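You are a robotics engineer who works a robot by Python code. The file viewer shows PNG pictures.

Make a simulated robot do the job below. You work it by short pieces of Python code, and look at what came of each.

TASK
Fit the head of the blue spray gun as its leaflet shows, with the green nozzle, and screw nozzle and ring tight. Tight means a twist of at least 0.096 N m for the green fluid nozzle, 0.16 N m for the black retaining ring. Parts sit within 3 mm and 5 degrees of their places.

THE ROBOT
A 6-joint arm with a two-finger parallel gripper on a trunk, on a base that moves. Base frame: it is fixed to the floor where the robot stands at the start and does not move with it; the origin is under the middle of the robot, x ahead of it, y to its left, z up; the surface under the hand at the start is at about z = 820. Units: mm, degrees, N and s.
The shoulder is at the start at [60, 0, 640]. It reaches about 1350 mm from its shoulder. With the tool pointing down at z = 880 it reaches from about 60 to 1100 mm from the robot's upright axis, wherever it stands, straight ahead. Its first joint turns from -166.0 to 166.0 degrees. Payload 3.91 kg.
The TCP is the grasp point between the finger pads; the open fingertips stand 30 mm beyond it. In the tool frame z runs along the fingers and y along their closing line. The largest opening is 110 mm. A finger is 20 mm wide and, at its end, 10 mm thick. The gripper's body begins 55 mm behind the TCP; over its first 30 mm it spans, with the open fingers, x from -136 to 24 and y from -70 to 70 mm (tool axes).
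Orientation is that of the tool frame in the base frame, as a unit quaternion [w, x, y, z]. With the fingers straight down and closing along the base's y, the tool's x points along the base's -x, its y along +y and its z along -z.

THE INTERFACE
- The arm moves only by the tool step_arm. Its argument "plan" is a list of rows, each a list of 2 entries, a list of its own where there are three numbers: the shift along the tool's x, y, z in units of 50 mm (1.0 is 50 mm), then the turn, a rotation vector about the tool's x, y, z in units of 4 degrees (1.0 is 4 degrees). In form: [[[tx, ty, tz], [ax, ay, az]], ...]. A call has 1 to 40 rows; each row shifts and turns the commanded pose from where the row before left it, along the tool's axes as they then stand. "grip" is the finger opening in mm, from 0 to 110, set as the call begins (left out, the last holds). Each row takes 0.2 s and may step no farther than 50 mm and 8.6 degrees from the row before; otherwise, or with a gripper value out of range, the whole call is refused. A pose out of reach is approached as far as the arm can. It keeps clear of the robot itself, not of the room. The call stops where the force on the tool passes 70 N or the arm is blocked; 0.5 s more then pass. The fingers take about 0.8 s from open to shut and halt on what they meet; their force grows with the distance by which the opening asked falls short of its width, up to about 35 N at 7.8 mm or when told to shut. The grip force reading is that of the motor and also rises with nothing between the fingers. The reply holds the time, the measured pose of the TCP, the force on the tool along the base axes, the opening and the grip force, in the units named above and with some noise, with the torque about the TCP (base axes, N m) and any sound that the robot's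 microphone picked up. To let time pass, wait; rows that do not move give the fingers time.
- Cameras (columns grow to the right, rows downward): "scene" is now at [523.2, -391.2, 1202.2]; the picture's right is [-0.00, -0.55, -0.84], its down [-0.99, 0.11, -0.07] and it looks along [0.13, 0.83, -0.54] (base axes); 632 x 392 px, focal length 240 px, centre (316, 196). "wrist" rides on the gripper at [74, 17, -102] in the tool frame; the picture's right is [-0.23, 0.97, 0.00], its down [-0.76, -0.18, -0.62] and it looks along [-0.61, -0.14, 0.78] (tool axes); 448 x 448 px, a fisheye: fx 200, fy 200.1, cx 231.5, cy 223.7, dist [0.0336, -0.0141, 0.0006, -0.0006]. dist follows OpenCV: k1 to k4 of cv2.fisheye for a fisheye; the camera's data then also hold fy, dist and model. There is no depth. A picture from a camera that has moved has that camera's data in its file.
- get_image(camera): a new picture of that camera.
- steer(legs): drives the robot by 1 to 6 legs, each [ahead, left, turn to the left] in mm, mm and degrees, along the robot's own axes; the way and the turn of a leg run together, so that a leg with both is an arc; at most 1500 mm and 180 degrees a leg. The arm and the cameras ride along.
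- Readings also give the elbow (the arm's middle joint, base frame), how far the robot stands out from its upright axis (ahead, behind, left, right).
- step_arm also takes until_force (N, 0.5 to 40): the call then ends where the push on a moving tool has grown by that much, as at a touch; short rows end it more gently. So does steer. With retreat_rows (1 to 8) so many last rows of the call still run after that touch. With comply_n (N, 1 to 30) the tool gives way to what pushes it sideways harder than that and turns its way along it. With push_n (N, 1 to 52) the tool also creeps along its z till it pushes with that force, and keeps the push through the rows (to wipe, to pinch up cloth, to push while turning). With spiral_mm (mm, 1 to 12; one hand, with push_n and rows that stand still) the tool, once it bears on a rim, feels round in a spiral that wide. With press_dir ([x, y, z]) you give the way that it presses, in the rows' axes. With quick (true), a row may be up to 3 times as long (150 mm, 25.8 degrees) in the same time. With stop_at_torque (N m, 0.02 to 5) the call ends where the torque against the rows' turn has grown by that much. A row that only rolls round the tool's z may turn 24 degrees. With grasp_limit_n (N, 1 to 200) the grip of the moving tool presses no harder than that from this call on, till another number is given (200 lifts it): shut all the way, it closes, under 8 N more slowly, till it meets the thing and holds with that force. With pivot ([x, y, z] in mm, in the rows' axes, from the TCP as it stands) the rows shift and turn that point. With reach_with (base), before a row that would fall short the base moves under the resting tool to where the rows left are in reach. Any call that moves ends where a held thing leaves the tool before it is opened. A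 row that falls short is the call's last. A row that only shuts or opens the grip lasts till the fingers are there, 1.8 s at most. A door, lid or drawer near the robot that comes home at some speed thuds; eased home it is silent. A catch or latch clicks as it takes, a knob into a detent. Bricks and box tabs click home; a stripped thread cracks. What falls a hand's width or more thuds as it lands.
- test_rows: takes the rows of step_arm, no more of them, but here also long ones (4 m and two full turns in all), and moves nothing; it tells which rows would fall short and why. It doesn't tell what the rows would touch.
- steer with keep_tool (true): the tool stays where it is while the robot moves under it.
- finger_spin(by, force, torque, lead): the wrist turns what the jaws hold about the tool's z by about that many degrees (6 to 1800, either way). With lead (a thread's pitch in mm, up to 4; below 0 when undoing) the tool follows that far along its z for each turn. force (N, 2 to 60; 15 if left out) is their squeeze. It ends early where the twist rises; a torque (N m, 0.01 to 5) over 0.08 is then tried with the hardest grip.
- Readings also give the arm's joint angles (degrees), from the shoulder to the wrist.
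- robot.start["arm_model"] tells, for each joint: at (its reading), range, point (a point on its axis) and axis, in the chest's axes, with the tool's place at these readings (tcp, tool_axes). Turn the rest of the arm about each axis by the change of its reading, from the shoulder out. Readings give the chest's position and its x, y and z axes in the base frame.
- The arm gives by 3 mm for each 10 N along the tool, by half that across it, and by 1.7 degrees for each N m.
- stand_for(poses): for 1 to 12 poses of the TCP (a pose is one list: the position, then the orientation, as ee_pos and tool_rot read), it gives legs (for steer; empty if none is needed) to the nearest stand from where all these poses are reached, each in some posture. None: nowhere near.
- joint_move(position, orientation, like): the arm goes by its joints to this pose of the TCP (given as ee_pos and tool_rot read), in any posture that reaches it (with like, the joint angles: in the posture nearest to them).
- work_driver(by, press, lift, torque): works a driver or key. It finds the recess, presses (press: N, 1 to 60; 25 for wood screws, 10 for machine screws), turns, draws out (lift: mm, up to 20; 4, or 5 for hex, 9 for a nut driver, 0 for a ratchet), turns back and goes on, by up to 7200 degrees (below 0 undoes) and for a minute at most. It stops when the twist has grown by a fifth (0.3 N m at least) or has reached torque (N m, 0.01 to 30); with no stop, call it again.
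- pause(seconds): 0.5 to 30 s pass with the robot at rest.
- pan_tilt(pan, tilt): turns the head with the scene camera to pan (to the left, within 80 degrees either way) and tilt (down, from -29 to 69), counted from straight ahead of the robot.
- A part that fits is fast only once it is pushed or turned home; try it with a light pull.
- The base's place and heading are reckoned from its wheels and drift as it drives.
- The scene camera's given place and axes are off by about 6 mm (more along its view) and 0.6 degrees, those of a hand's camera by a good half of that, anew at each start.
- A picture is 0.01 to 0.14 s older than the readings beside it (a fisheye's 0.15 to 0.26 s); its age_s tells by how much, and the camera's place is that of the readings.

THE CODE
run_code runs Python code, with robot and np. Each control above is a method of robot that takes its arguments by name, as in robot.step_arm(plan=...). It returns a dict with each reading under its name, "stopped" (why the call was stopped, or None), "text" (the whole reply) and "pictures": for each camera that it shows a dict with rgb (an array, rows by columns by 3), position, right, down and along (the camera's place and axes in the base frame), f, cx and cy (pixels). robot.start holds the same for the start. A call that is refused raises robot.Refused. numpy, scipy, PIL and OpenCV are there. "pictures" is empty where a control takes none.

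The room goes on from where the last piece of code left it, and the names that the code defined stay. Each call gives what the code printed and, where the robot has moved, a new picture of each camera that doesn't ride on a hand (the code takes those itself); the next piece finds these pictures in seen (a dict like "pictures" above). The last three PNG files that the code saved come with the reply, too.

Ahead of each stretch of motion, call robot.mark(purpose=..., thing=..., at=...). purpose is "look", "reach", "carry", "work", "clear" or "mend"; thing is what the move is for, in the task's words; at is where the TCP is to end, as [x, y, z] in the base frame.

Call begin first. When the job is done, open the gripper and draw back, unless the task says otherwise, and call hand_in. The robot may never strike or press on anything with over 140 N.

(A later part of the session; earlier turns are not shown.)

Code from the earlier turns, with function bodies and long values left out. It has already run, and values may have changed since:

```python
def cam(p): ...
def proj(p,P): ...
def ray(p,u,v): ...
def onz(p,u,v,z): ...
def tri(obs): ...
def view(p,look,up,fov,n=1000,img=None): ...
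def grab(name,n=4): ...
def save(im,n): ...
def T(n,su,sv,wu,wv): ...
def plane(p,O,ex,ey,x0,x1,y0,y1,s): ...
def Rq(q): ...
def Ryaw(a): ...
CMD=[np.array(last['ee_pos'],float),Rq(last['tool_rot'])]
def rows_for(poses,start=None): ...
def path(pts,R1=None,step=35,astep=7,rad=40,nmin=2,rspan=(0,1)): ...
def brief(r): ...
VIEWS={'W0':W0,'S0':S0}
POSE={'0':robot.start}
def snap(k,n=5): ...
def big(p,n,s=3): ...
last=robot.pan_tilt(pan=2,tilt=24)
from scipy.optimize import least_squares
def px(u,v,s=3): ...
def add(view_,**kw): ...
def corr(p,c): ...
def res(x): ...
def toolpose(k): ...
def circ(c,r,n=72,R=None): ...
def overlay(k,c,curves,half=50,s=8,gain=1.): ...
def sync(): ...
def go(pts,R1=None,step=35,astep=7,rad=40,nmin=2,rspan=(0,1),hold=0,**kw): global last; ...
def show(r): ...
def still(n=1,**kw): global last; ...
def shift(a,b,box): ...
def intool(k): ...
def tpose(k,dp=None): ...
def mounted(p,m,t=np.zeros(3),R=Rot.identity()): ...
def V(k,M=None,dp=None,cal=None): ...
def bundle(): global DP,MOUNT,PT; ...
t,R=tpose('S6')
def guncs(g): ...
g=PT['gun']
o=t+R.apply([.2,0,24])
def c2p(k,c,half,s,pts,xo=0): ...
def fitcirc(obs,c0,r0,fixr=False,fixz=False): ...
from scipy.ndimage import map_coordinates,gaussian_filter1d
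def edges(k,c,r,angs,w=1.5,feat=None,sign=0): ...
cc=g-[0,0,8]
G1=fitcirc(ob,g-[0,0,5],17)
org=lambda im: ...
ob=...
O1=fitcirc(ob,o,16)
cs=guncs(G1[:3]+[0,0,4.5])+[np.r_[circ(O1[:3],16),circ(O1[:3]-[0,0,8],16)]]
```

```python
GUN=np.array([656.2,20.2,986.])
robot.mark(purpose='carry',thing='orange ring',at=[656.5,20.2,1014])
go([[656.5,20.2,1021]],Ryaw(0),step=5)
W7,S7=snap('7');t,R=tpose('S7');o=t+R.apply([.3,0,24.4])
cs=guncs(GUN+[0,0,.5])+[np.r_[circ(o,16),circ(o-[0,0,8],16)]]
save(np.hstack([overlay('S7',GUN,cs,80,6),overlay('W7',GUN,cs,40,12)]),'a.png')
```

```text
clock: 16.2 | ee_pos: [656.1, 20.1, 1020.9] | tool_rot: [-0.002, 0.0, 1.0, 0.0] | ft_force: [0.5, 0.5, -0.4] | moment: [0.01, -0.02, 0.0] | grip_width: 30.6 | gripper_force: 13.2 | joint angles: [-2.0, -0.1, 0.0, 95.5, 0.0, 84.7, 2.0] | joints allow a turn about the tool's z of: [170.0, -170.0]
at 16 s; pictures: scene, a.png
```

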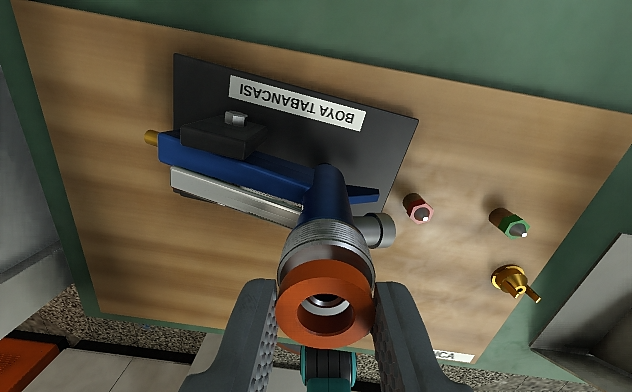

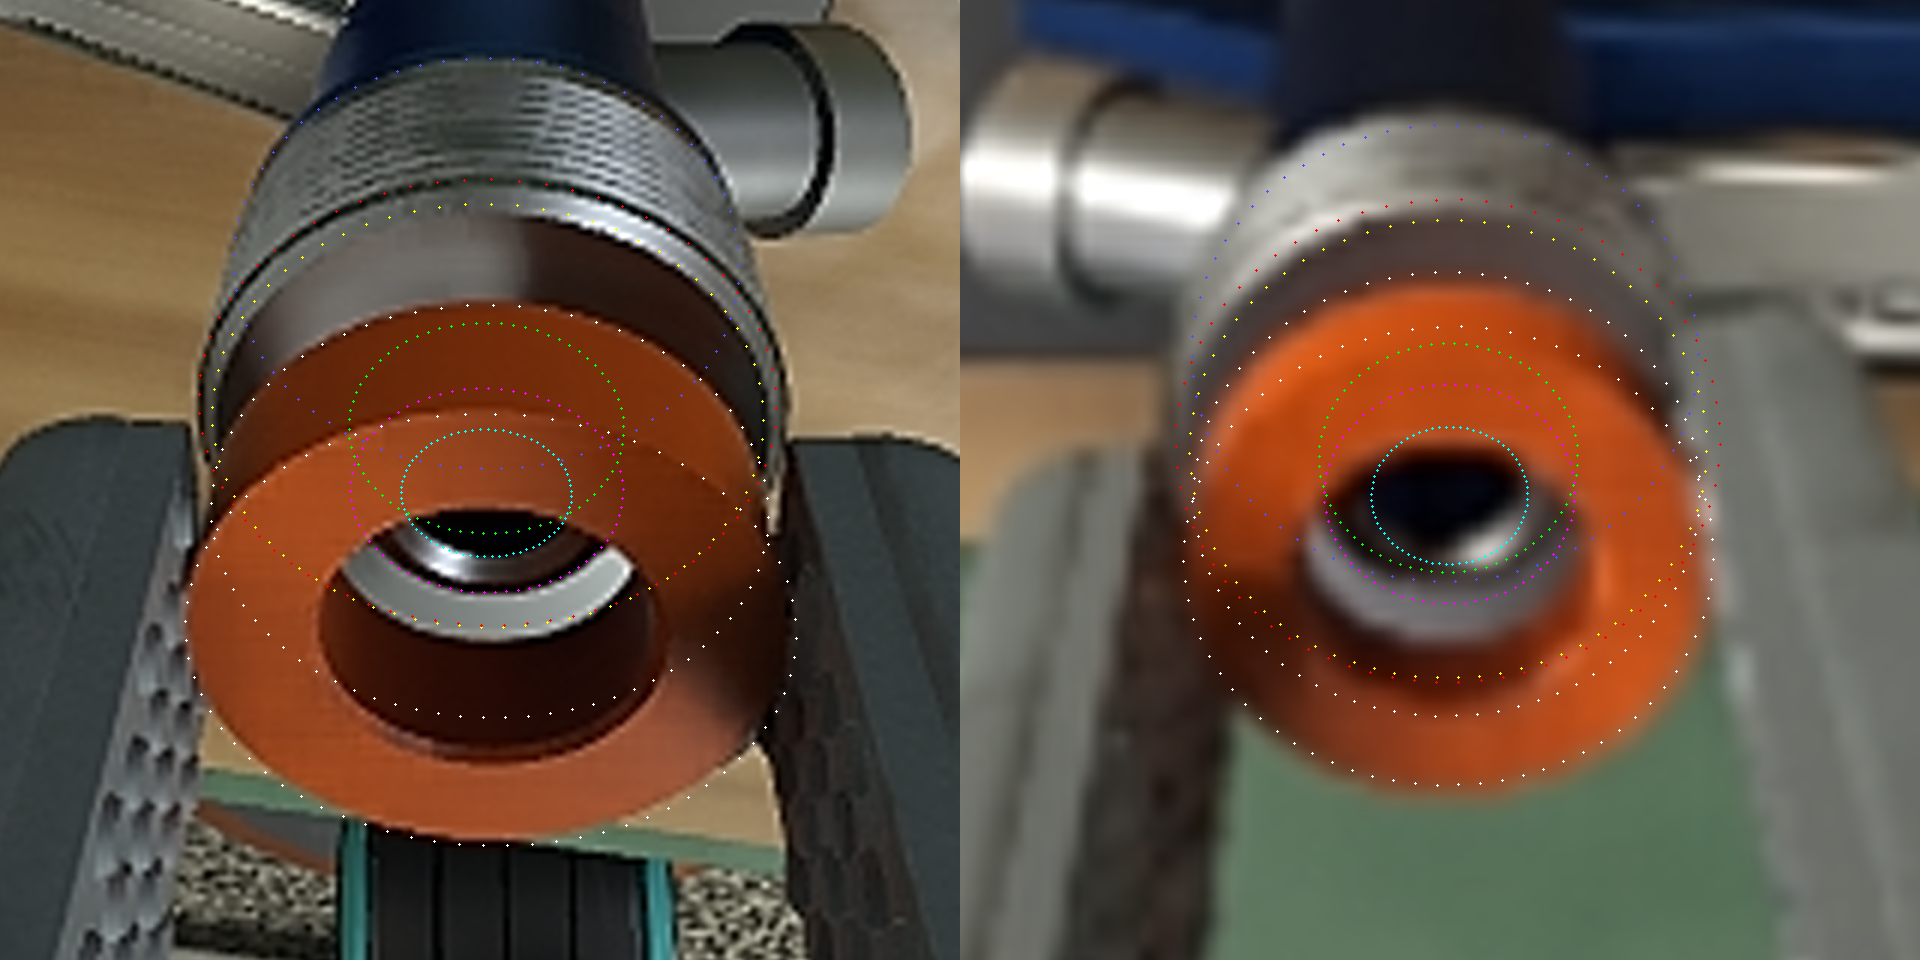

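```python
go([[655.9,19.9,1011.5]],Ryaw(0),step=1.6,until_force=4)
W8,S8=snap('8');t,R=tpose('S8');o=t+R.apply([0,0,24.4])
cs=guncs(GUN+[0,0,.5])+[np.r_[circ(o,16),circ(o-[0,0,8],16)]]
save(np.hstack([overlay('S8',GUN,cs,80,6),overlay('W8',GUN,cs,40,12)]),'a.png')
```

```text
clock: 18.3 | ee_pos: [657.4, 20.9, 1014.4] | tool_rot: [-0.001, 0.0, 1.0, 0.0] | ft_force: [0.0, 0.2, 1.4] | moment: [-0.01, -0.04, 0.0] | grip_width: 30.6 | gripper_force: 13.4 | joint angles: [-2.0, -0.1, 0.0, 96.2, -0.1, 84.0, 2.0] | joints allow a turn about the tool's z of: [170.0, -170.0] | stopped in row 8: the force on the tool changed by as much as was asked; the commanded pose now lies on the row's line, as far along as the tool got
at 18 s; pictures: scene, a.png
```

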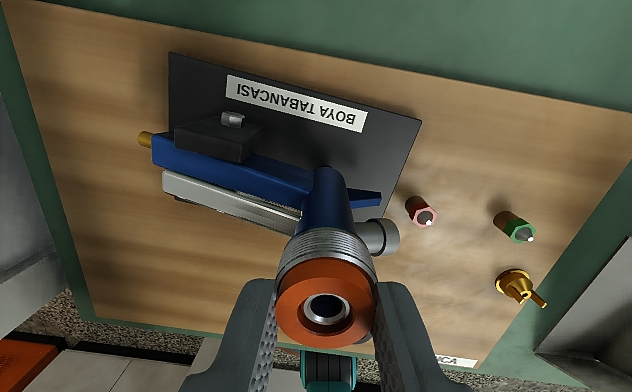

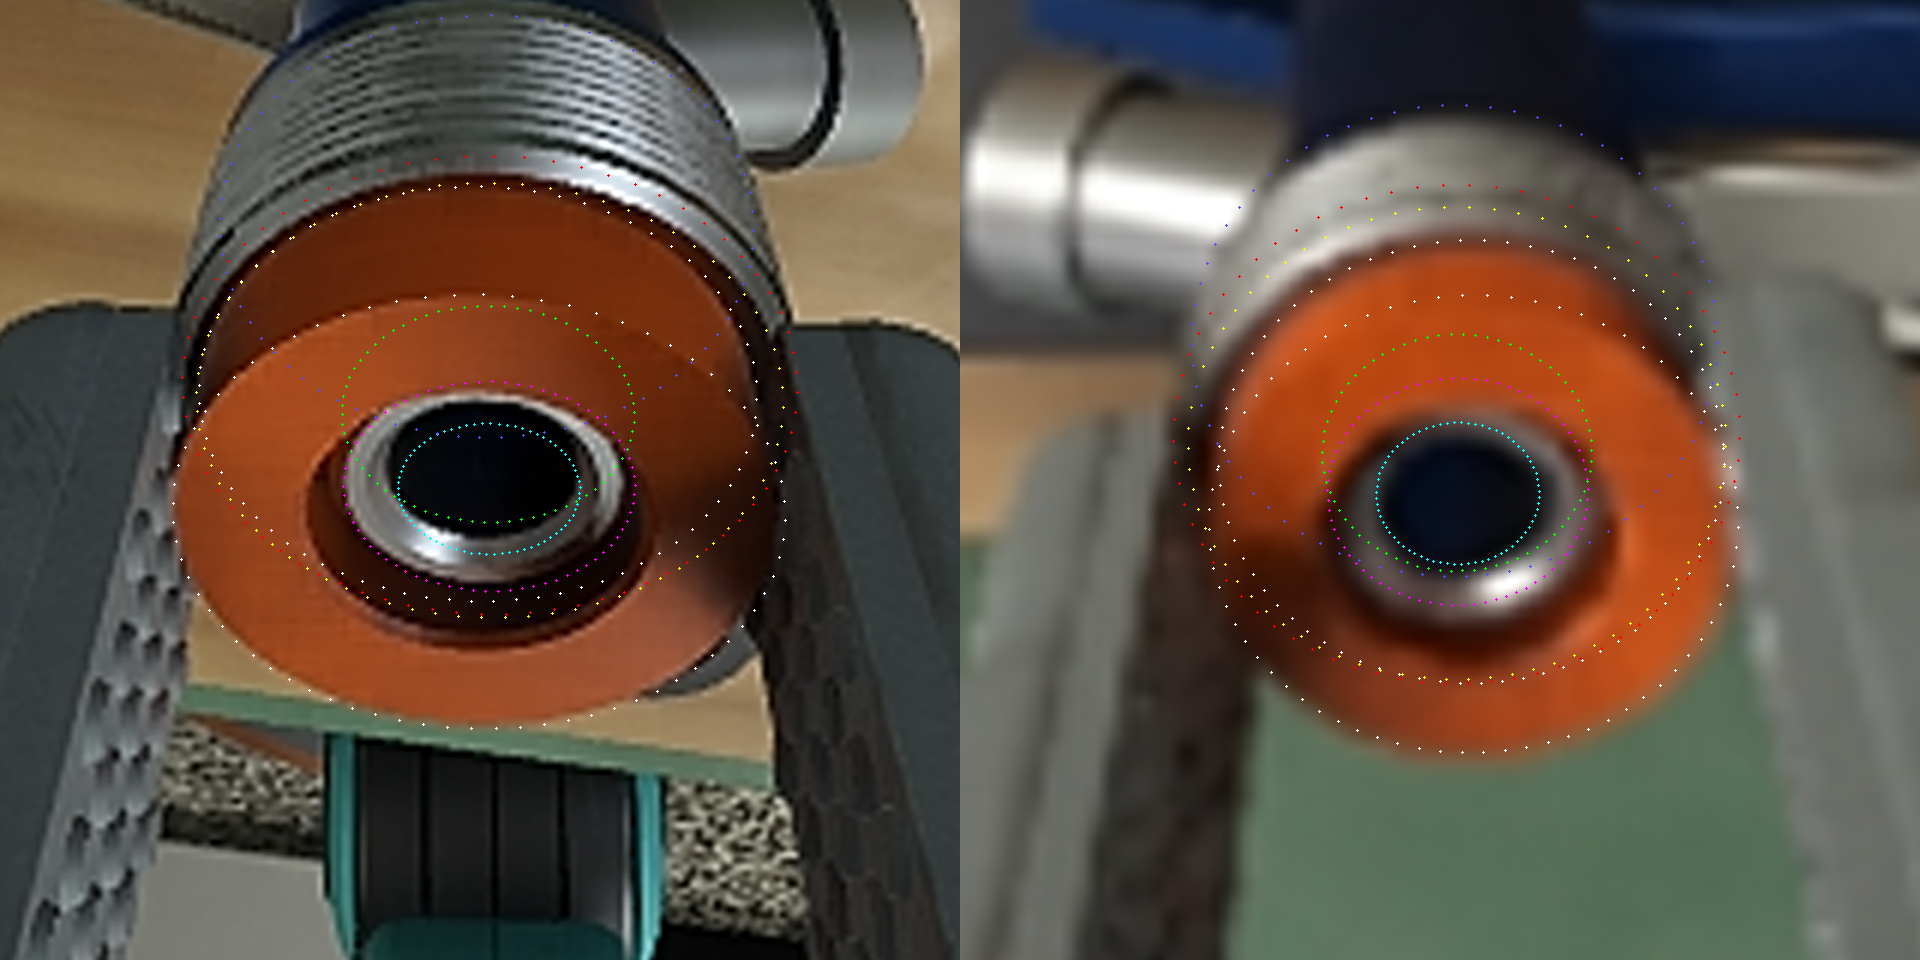

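```python
lum=lambda im:im.mean(-1)
ob=edges('S8',GUN+[1,.4,-.5],5.3,np.r_[0:360:10],w=2,feat=lum,sign=1)+edges('W8',GUN+[1,.4,-.5],5.3,np.r_[0:360:10],w=2,feat=lum,sign=1)
H=fitcirc(ob,GUN,5.3);print('hole in tool',R.inv().apply(H[:3]-t))
def hexa(c,af,ang,n=8):
    v=[np.array(c)+af/np.sqrt(3)*np.array([np.cos(a),np.sin(a),0]) for a in np.radians(ang+60*np.arange(7))]
    return np.array([v[i]+(v[i+1]-v[i])*j/n for i in range(6) for j in range(n)])
def ortho(k,c,half=20,s=20,gain=1.):
    im=plane(V(k),np.array(c,float),np.array([0,-1.,0]),np.array([1.,0,0]),-half,half,-half,half,s)
    return (255*(im/255.)**(1/gain)).astype(np.uint8)
n=PT['gt']
cs=[circ(n,1.5,12),hexa(n-[0,0,10],17,0),hexa(n-[0,0,19],17,0),circ([n[0],n[1],831],8,24)]
save(np.hstack([overlay('S8',n-[0,0,15],cs,30,10),overlay('W8',n-[0,0,15],cs,15,20),overlay('W3',n-[0,0,15],cs,15,20)]),'a.png')
save(np.hstack([ortho(k,n-[0,0,10],16) for k in('S8','S6','W8')]),'b.png')
```

```text
fit [657.36  20.41 986.17   5.28] rms 0.39 71
hole in tool [-0.01626136 -0.48822275 28.232017  ]
at 18 s; pictures: a.png, b.png
```

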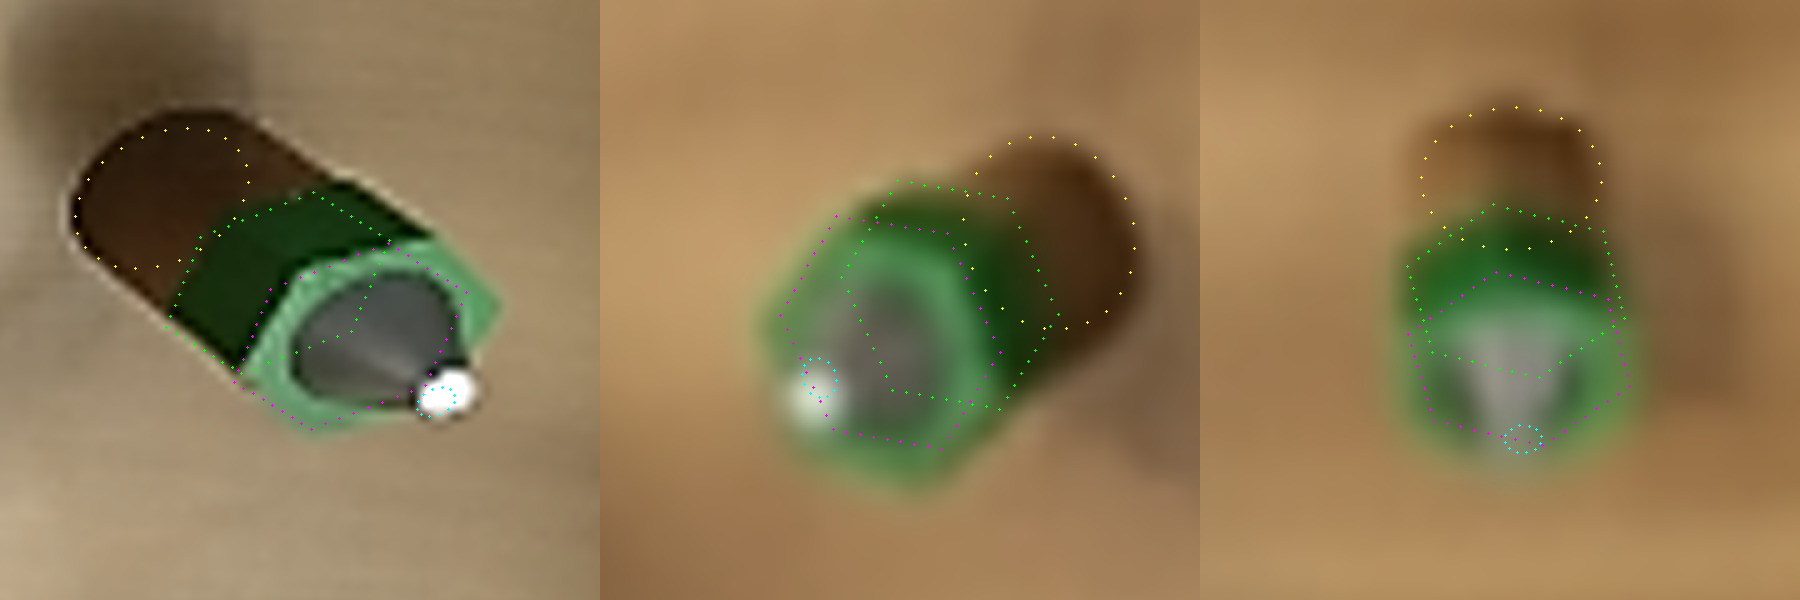

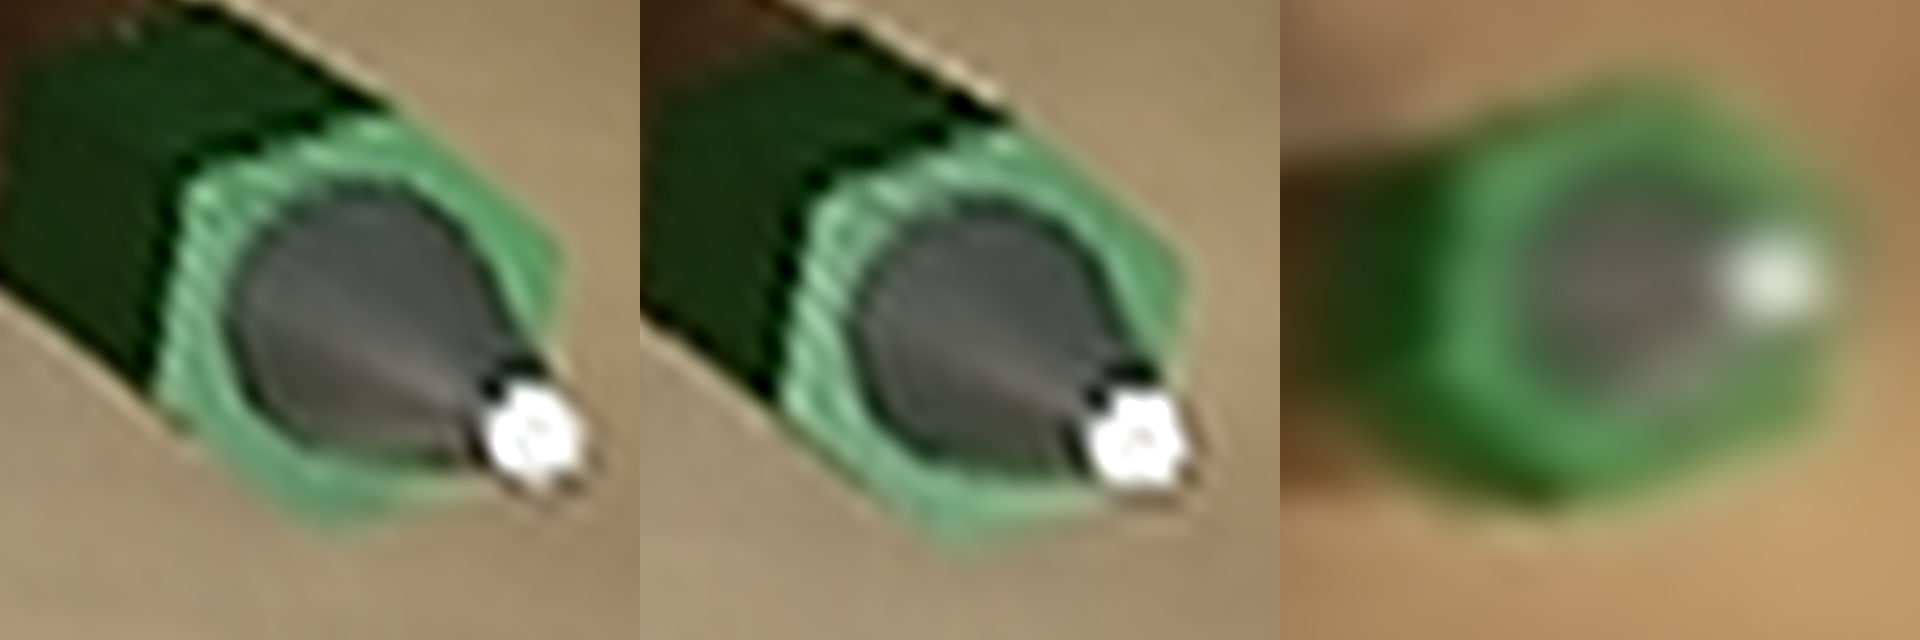

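```python
def go(pts,R1=None,step=35,astep=7,rad=40,nmin=2,rspan=(0,1),hold=0,pre=0,**kw):
    global last
    ps=path(pts,R1,step,astep,rad,nmin,rspan);Z=[[[0,0,0],[0,0,0]]]
    last=robot.step_arm(plan=Z*pre+rows_for(ps)+Z*hold,**kw)
    if last['stopped']:
        P=[tuple(CMD)]+ps;e=np.array(last['ee_pos']);best=None
        for (a,A),(b,B) in zip(P,P[1:]):
            f=np.clip((e-a)@(b-a)/max((b-a)@(b-a),1e-9),0,1);q=a+f*(b-a);d=np.linalg.norm(q-e)
            if best is None or d<best[0]:best=(d,q,B)
        CMD[:]=best[1:]
    else: CMD[:]=ps[-1]
    show(last);print('cmd',CMD[0].round(1),'meas-cmd',(last['ee_pos']-CMD[0]).round(1),(Rq(last['tool_rot'])*CMD[1].inv()).as_rotvec(degrees=True).round(2));return last
def snap(k,n=4):
    VIEWS['W'+k]=grab('wrist',n);VIEWS['S'+k]=grab('scene',n);q=CMD[1].as_quat()
    POSE[k]=dict(ee_pos=CMD[0].copy(),tool_rot=[q[3],*q[:3]],meas=last);return VIEWS['W'+k],VIEWS['S'+k]
CMD[:]=[np.array([656.3,20.5,1014.2]),Ryaw(0)]
robot.mark(purpose='clear',thing='orange ring',at=[656.3,20.5,1014.2])
still(1,grip=40)
robot.mark(purpose='reach',thing='green fluid nozzle',at=[605,-156,905])
go([[656.3,20.5,1050],[612,-135,1020],[605,-156,940],[605,-156,905]],Ryaw(-9),step=40,rad=40,rspan=(.15,.85))
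W9,S9=snap('9');big(W9,'a.png');big(S9,'b.png')
```

```text
clock: 19.4 | ee_pos: [657.2, 21.1, 1014.5] | tool_rot: [0.0, 0.0, 1.0, 0.0] | ft_force: [-0.6, -0.4, 0.2] | mean force: [0.09, 0.04, 0.07] | moment: [0.01, 0.02, 0.02] | grip_width: 39.6 | gripper_force: 0.0 | joint angles: [-2.0, -0.2, 0.0, 96.3, -0.1, 83.8, 2.0] | joints allow a turn about the tool's z of: [170.0, -170.0]
clock: 22.4 | ee_pos: [604.3, -158.0, 904.7] | tool_rot: [-0.002, 0.076, 0.997, -0.001] | ft_force: [0.1, -0.1, 1.0] | moment: [0.01, 0.02, 0.04] | grip_width: 39.6 | gripper_force: 0.1 | joint angles: [16.0, -1.7, 0.0, 109.3, -0.1, 72.3, -7.3] | joints allow a turn about the tool's z of: [180.0, -160.0]
cmd [ 605. -156.  905.] meas-cmd [-0.7 -2.  -0.3] [-0.1   0.24  0.28]
at 22 s; pictures: scene, a.png, b.png
```

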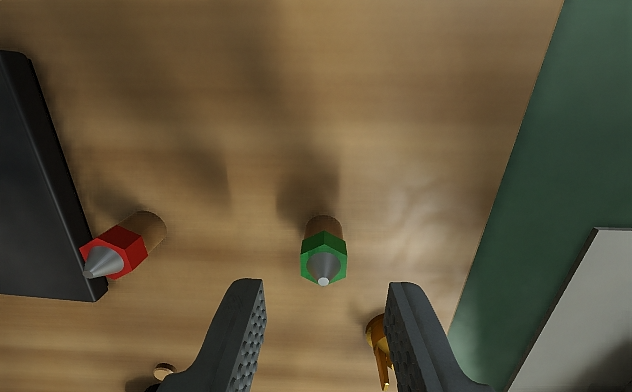

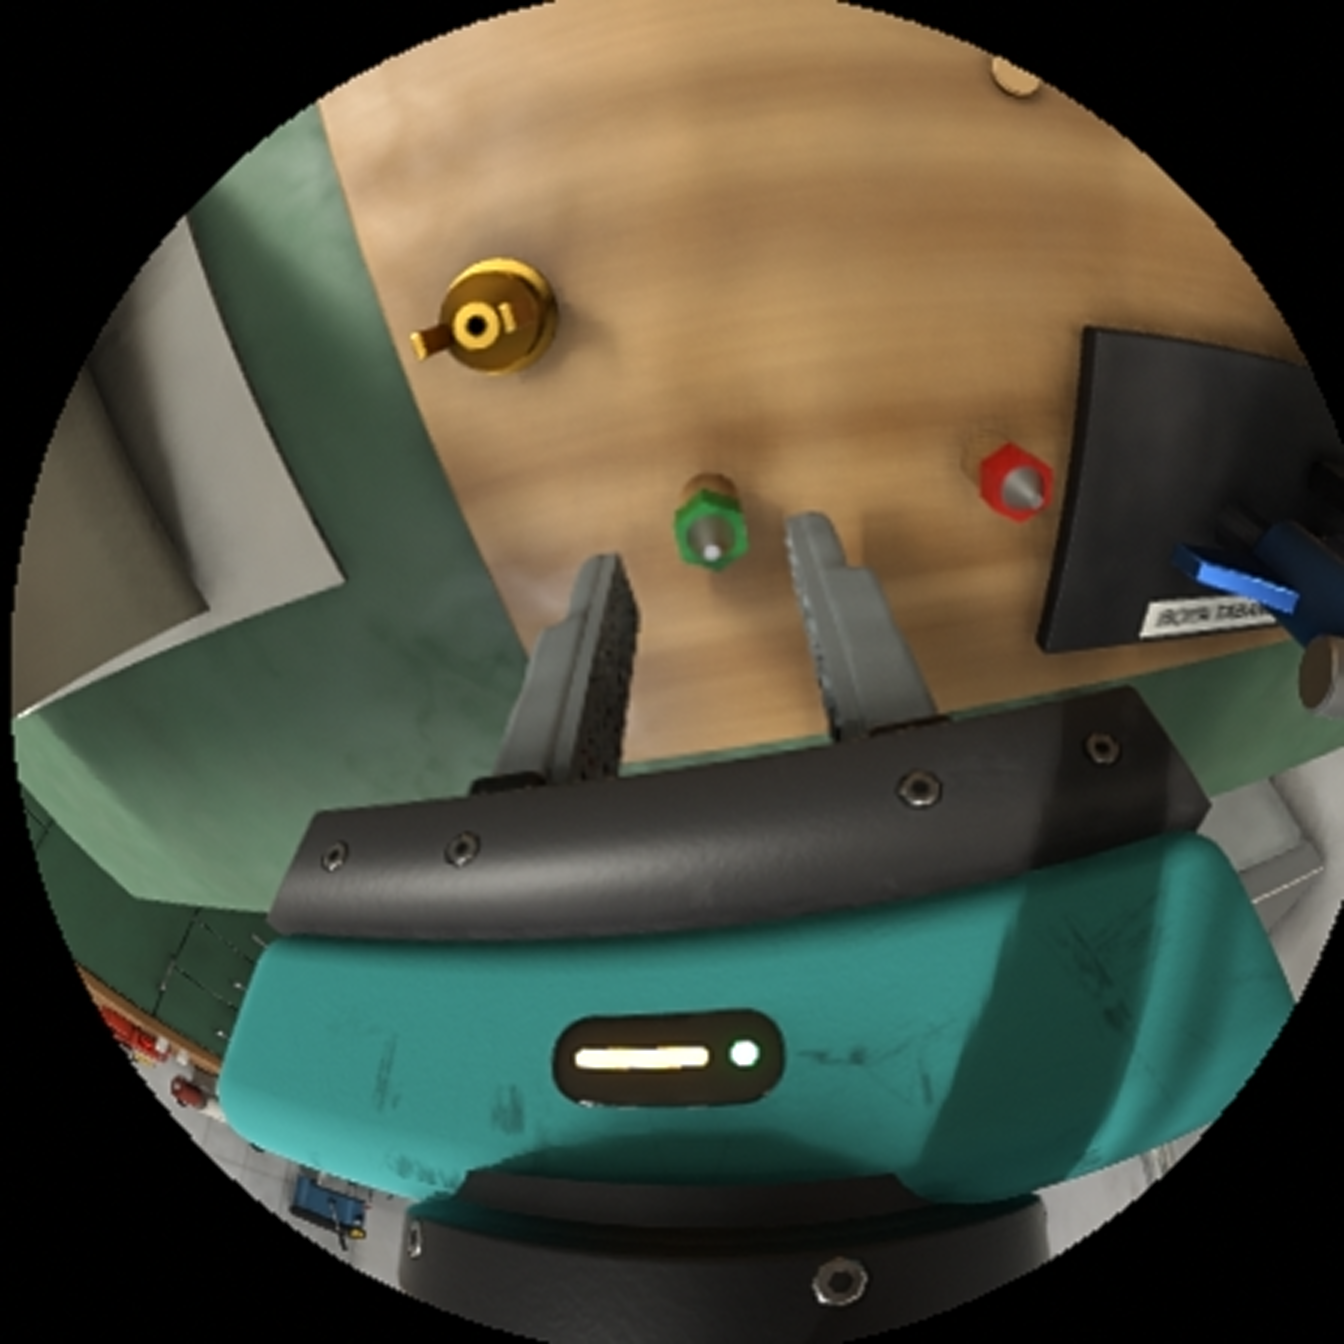

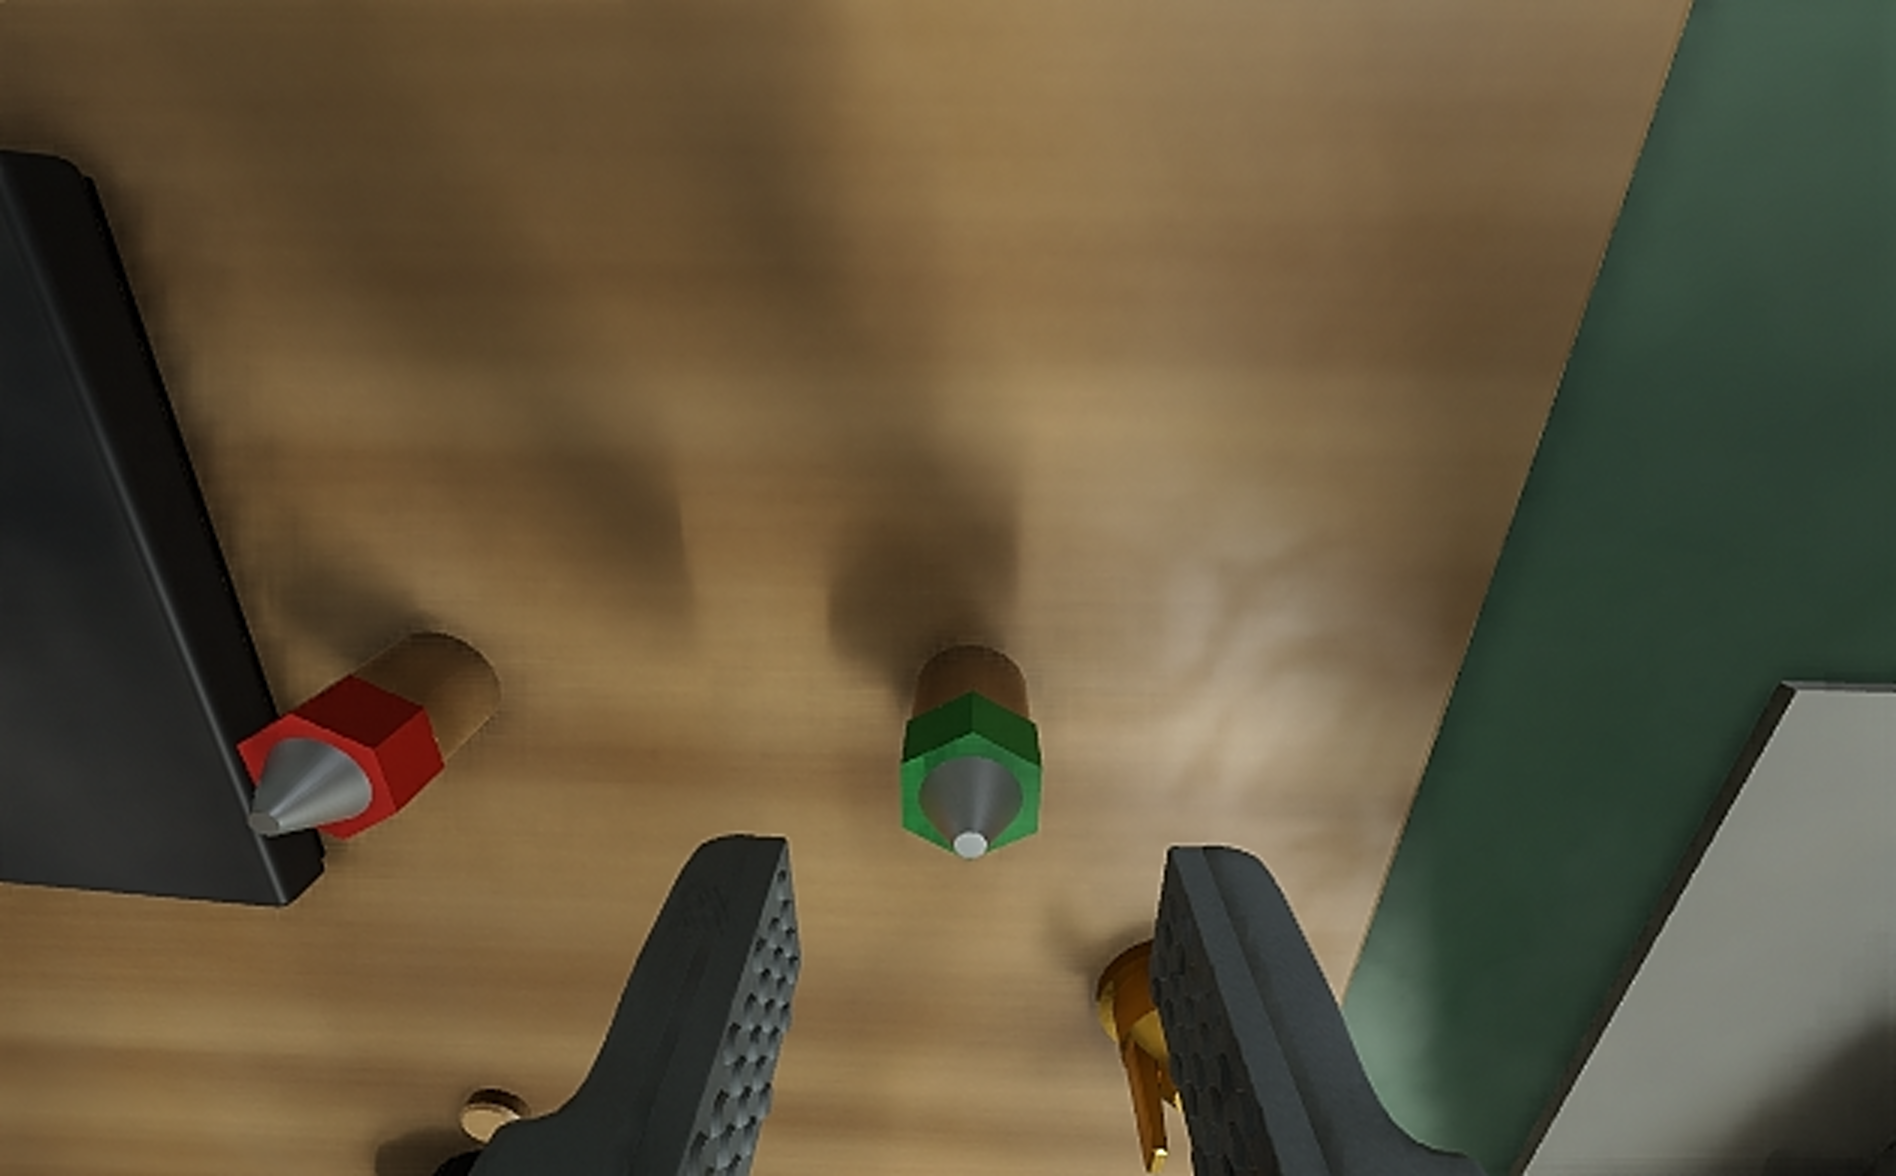

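```python
n,e=tri([(V('S9'),*px(970,844.5)),(V('W9'),*px(711,551))]);t,R=tpose('S9');print(n,e,R.inv().apply(n-t))
top=[(973,733),(1042,769),(1038,831),(903,826),(901,766)]
for dz in(9,10,11):
    P=np.array([onz(V('S9'),*px(*q),n[2]-dz) for q in top]);c=P[1:].mean(0);print(dz,c.round(2),[(round(np.hypot(*(p-c)[:2]),1),round(np.degrees(np.arctan2(*(p-c)[1::-1])),1)) for p in P])
cs=[circ(n,2,12),hexa(n-[0,0,10],19,-9),hexa(n-[0,0,20],19,-9),circ([n[0],n[1],831],9,24)]
save(np.hstack([overlay('S9',n-[0,0,15],cs,45,10),overlay('W9',n-[0,0,15],cs,25,18)]),'a.png')
```

```text
[ 604.96909804 -155.38444724  865.52546283] [array([0.2, 0. ]), array([ 0.1, -0. ])] [ 0.12681517  0.60314015 39.47453717]
9 [ 604.51 -155.35  856.53] [(np.float64(10.7), np.float64(-9.6)), (np.float64(10.7), np.float64(-69.8)), (np.float64(10.8), np.float64(-128.8)), (np.float64(10.6), np.float64(109.4)), (np.float64(10.7), np.float64(51.9))]
10 [ 603.67 -155.23  855.53] [(np.float64(10.9), np.float64(-9.6)), (np.float64(10.8), np.float64(-69.8)), (np.float64(11.0), np.float64(-128.8)), (np.float64(10.8), np.float64(109.4)), (np.float64(10.9), np.float64(51.9))]
11 [ 602.83 -155.11  854.53] [(np.float64(11.0), np.float64(-9.6)), (np.float64(11.0), np.float64(-69.8)), (np.float64(11.1), np.float64(-128.8)), (np.float64(10.9), np.float64(109.4)), (np.float64(11.0), np.float64(51.9))]
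at 22 s; pictures: a.png
```

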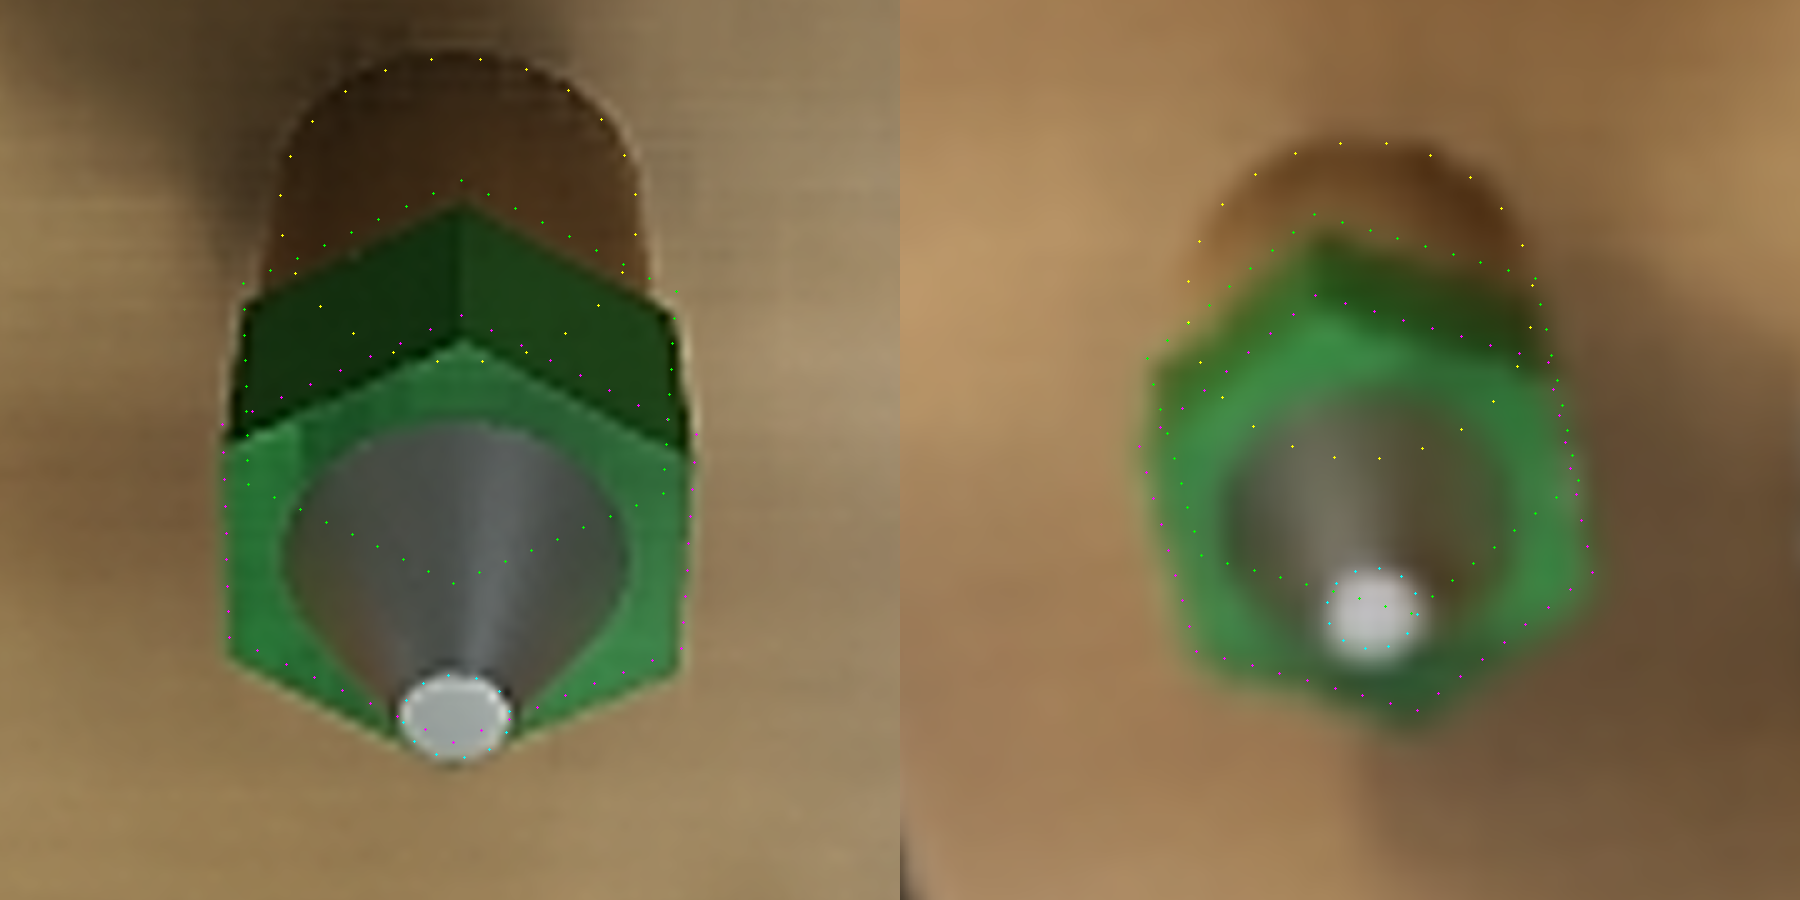

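```python
robot.mark(purpose='reach',thing='green fluid nozzle',at=[605,-155.4,878.8])
go([[605,-155.4,878.8]],Ryaw(-9.3),step=9,grip=28)
Wa,Sa=snap('a');t,R=tpose('Sa')
def nozcs(n,a,R=None): n=np.array(n);return [circ(n,2,12),hexa(n-[0,0,8.5],18.5,a),hexa(n-[0,0,18.5],18.5,a)]
cs=nozcs(n,-9.3)
save(np.hstack([overlay('Sa',n-[0,0,10],cs,56,8),overlay('Wa',n-[0,0,10],cs,28,16)]),'a.png')
```

```text
clock: 23.6 | ee_pos: [606.0, -156.9, 878.9] | tool_rot: [-0.003, 0.08, 0.997, 0.001] | ft_force: [-0.4, -0.7, 0.0] | moment: [-0.01, 0.02, -0.02] | grip_width: 28.6 | gripper_force: 0.1 | joint angles: [16.0, -0.9, 0.0, 111.4, -0.1, 69.6, -6.8] | joints allow a turn about the tool's z of: [180.0, -160.0]
cmd [ 605.  -155.4  878.8] meas-cmd [ 1.  -1.5  0.1] [0.14 0.33 0.12]
at 24 s; pictures: scene, a.png
```

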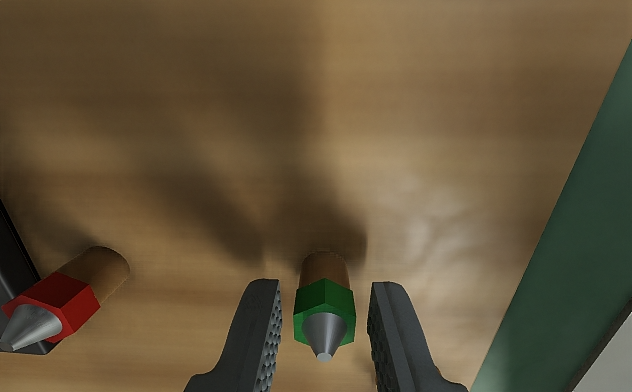

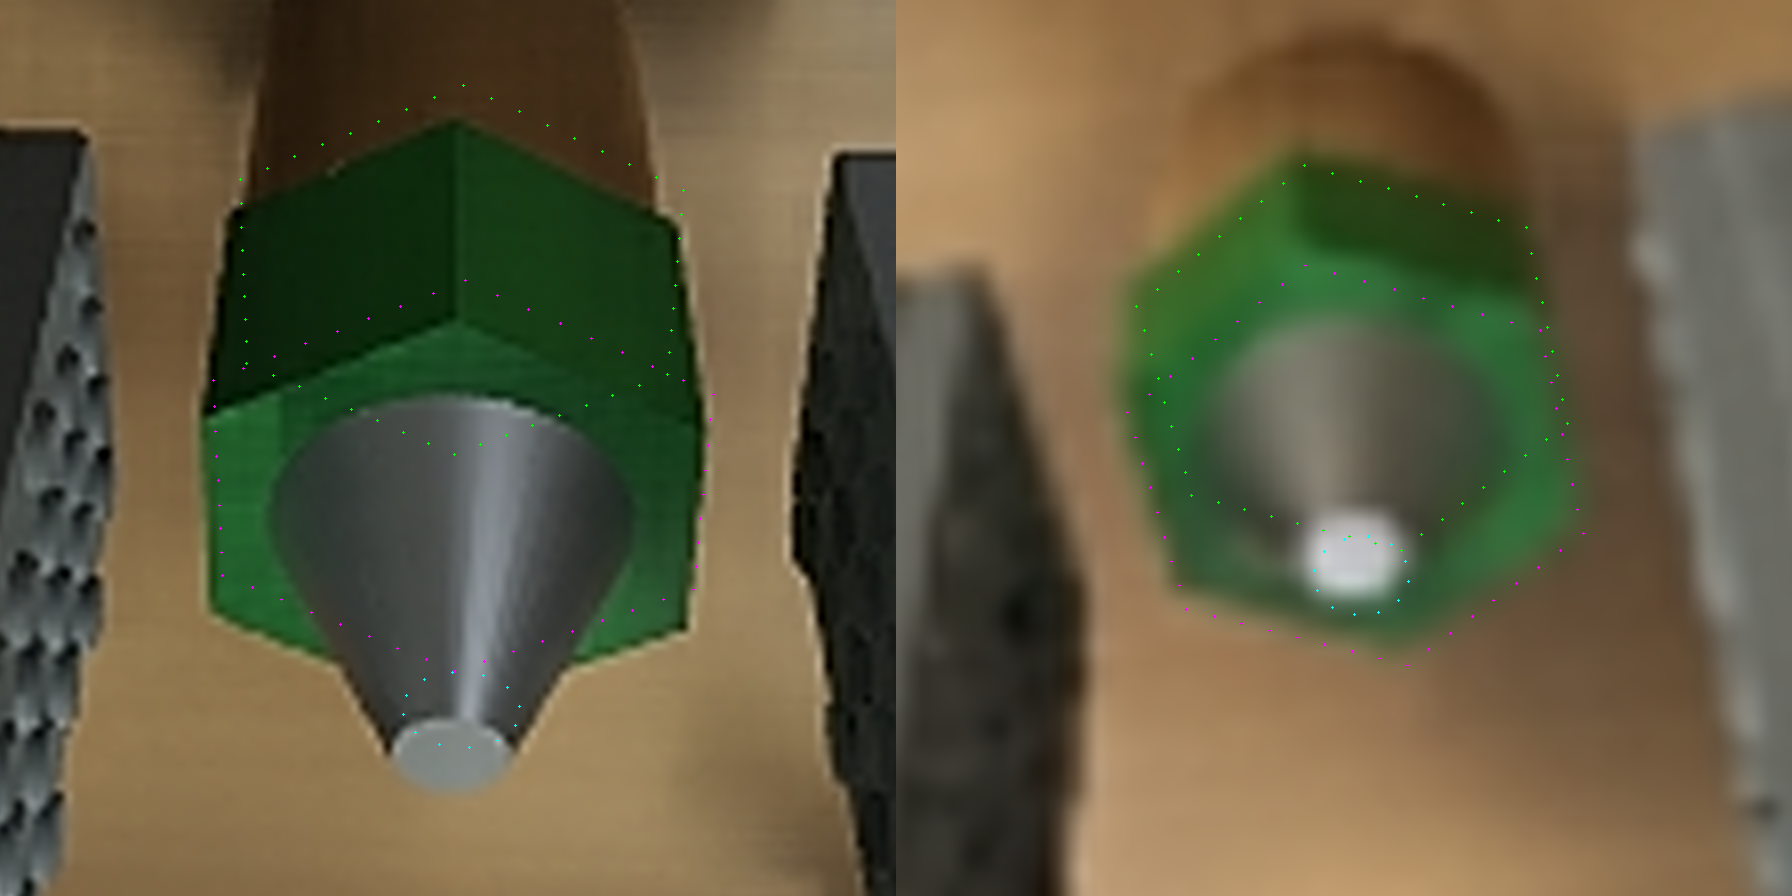

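```python
ob=c2p('Sa',n-[0,0,10],56,8,[(451,756)])+c2p('Wa',n-[0,0,10],28,16,[(1354,553)],896)
n2,e=tri([(V(k),u,v) for k,u,v in ob]);print(n2,e,R.inv().apply(n2-t))
go([[n2[0],n2[1],878.8+(n2[2]-n[2])]],nmin=1,step=9)
Wb,Sb=snap('b');t,R=tpose('Sb')
cs=nozcs(n2,-9.3)
save(np.hstack([overlay('Sb',n2-[0,0,10],cs,56,8),overlay('Wb',n2-[0,0,10],cs,28,16)]),'a.png')
```

```text
[ 603.46856438 -154.97348143  866.12346856] [array([0.5, 0.1]), array([ 0.2, -0. ])] [ 1.58023303  0.17342644 12.67653144]
clock: 24.3 | ee_pos: [603.5, -156.5, 878.5] | tool_rot: [-0.003, 0.08, 0.997, 0.0] | ft_force: [-0.5, -0.3, 0.0] | moment: [0.01, 0.01, -0.02] | grip_width: 28.6 | gripper_force: 0.0 | joint angles: [16.0, -1.1, 0.0, 111.5, -0.1, 69.6, -6.8] | joints allow a turn about the tool's z of: [180.0, -160.0]
cmd [ 603.5 -155.   879.4] meas-cmd [ 0.  -1.5 -0.9] [0.03 0.34 0.12]
at 24 s; pictures: scene, a.png
```

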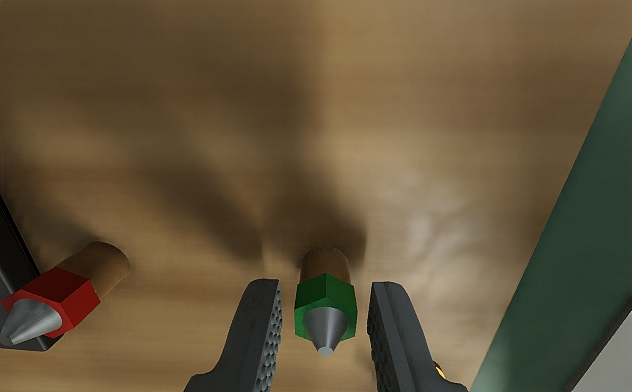

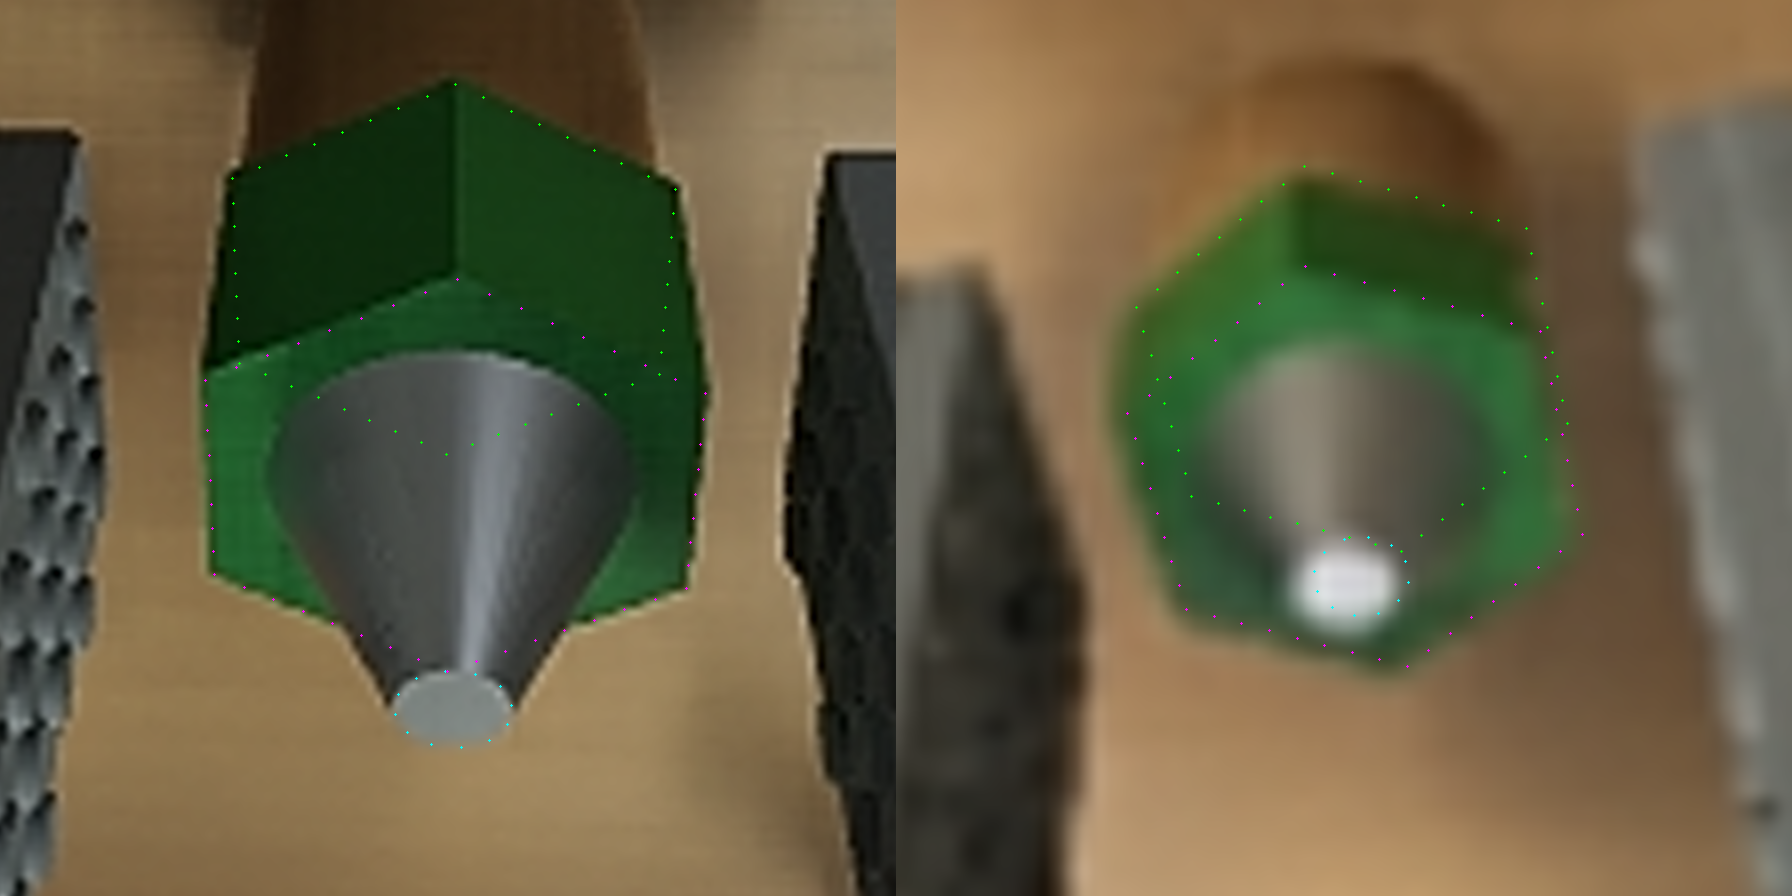

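```python
still(1,grip=0,grasp_limit_n=18)
if 15<last['grip_width']<20:
    robot.mark(purpose='carry',thing='green fluid nozzle',at=[656.3,20.5,1048])
    c=CMD[0].copy()
    go([c+[0,0,22]],step=7,until_force=8)
    if not last['stopped']:
        go([[c[0],c[1],960],[625,-90,1062],[656.3,20.5,1062],[656.3,20.5,1048]],Ryaw(15),step=40,rad=50,rspan=(.45,.95))
        Wc,Sc=snap('c');t,R=tpose('Sc')
        cs=guncs(GUN)+[np.vstack(nozcs(t+R.apply([0,0,13.2]),15))]
        save(np.hstack([overlay('Sc',GUN+[0,0,18],cs,96,5),overlay('Wc',GUN+[0,0,18],cs,40,12)]),'a.png')
```

```text
clock: 25.3 | ee_pos: [603.3, -156.6, 878.8] | tool_rot: [-0.002, 0.08, 0.997, 0.001] | ft_force: [0.0, 0.0, 1.3] | mean force: [0.1, 0.25, 0.05] | moment: [-0.01, 0.02, 0.0] | grip_width: 17.8 | gripper_force: 16.9 | joint angles: [16.0, -1.2, 0.0, 111.6, 0.0, 69.6, -6.8] | joints allow a turn about the tool's z of: [180.0, -160.0]
clock: 26.8 | ee_pos: [604.4, -155.8, 901.3] | tool_rot: [-0.002, 0.08, 0.997, 0.001] | ft_force: [0.5, -0.5, -0.3] | moment: [0.01, -0.02, 0.0] | grip_width: 17.8 | gripper_force: 17.3 | joint angles: [16.0, -1.6, 0.0, 109.7, 0.0, 71.9, -6.7] | joints allow a turn about the tool's z of: [180.0, -160.0]
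cmd [ 603.5 -155.   901.4] meas-cmd [ 0.9 -0.8 -0.1] [0.13 0.22 0.12]
clock: 29.4 | ee_pos: [656.8, 22.7, 1046.8] | tool_rot: [0.001, -0.131, 0.991, -0.002] | ft_force: [0.1, -1.2, 0.5] | moment: [-0.02, 0.0, 0.0] | grip_width: 17.8 | gripper_force: 17.5 | joint angles: [-2.2, -0.2, 0.0, 92.8, -0.3, 87.2, -12.8] | joints allow a turn about the tool's z of: [180.0, -160.0]
cmd [ 656.3   20.5 1048. ] meas-cmd [ 0.5  2.2 -1.2] [-0.21 -0.14  0.06]
at 29 s; pictures: scene, a.png
```

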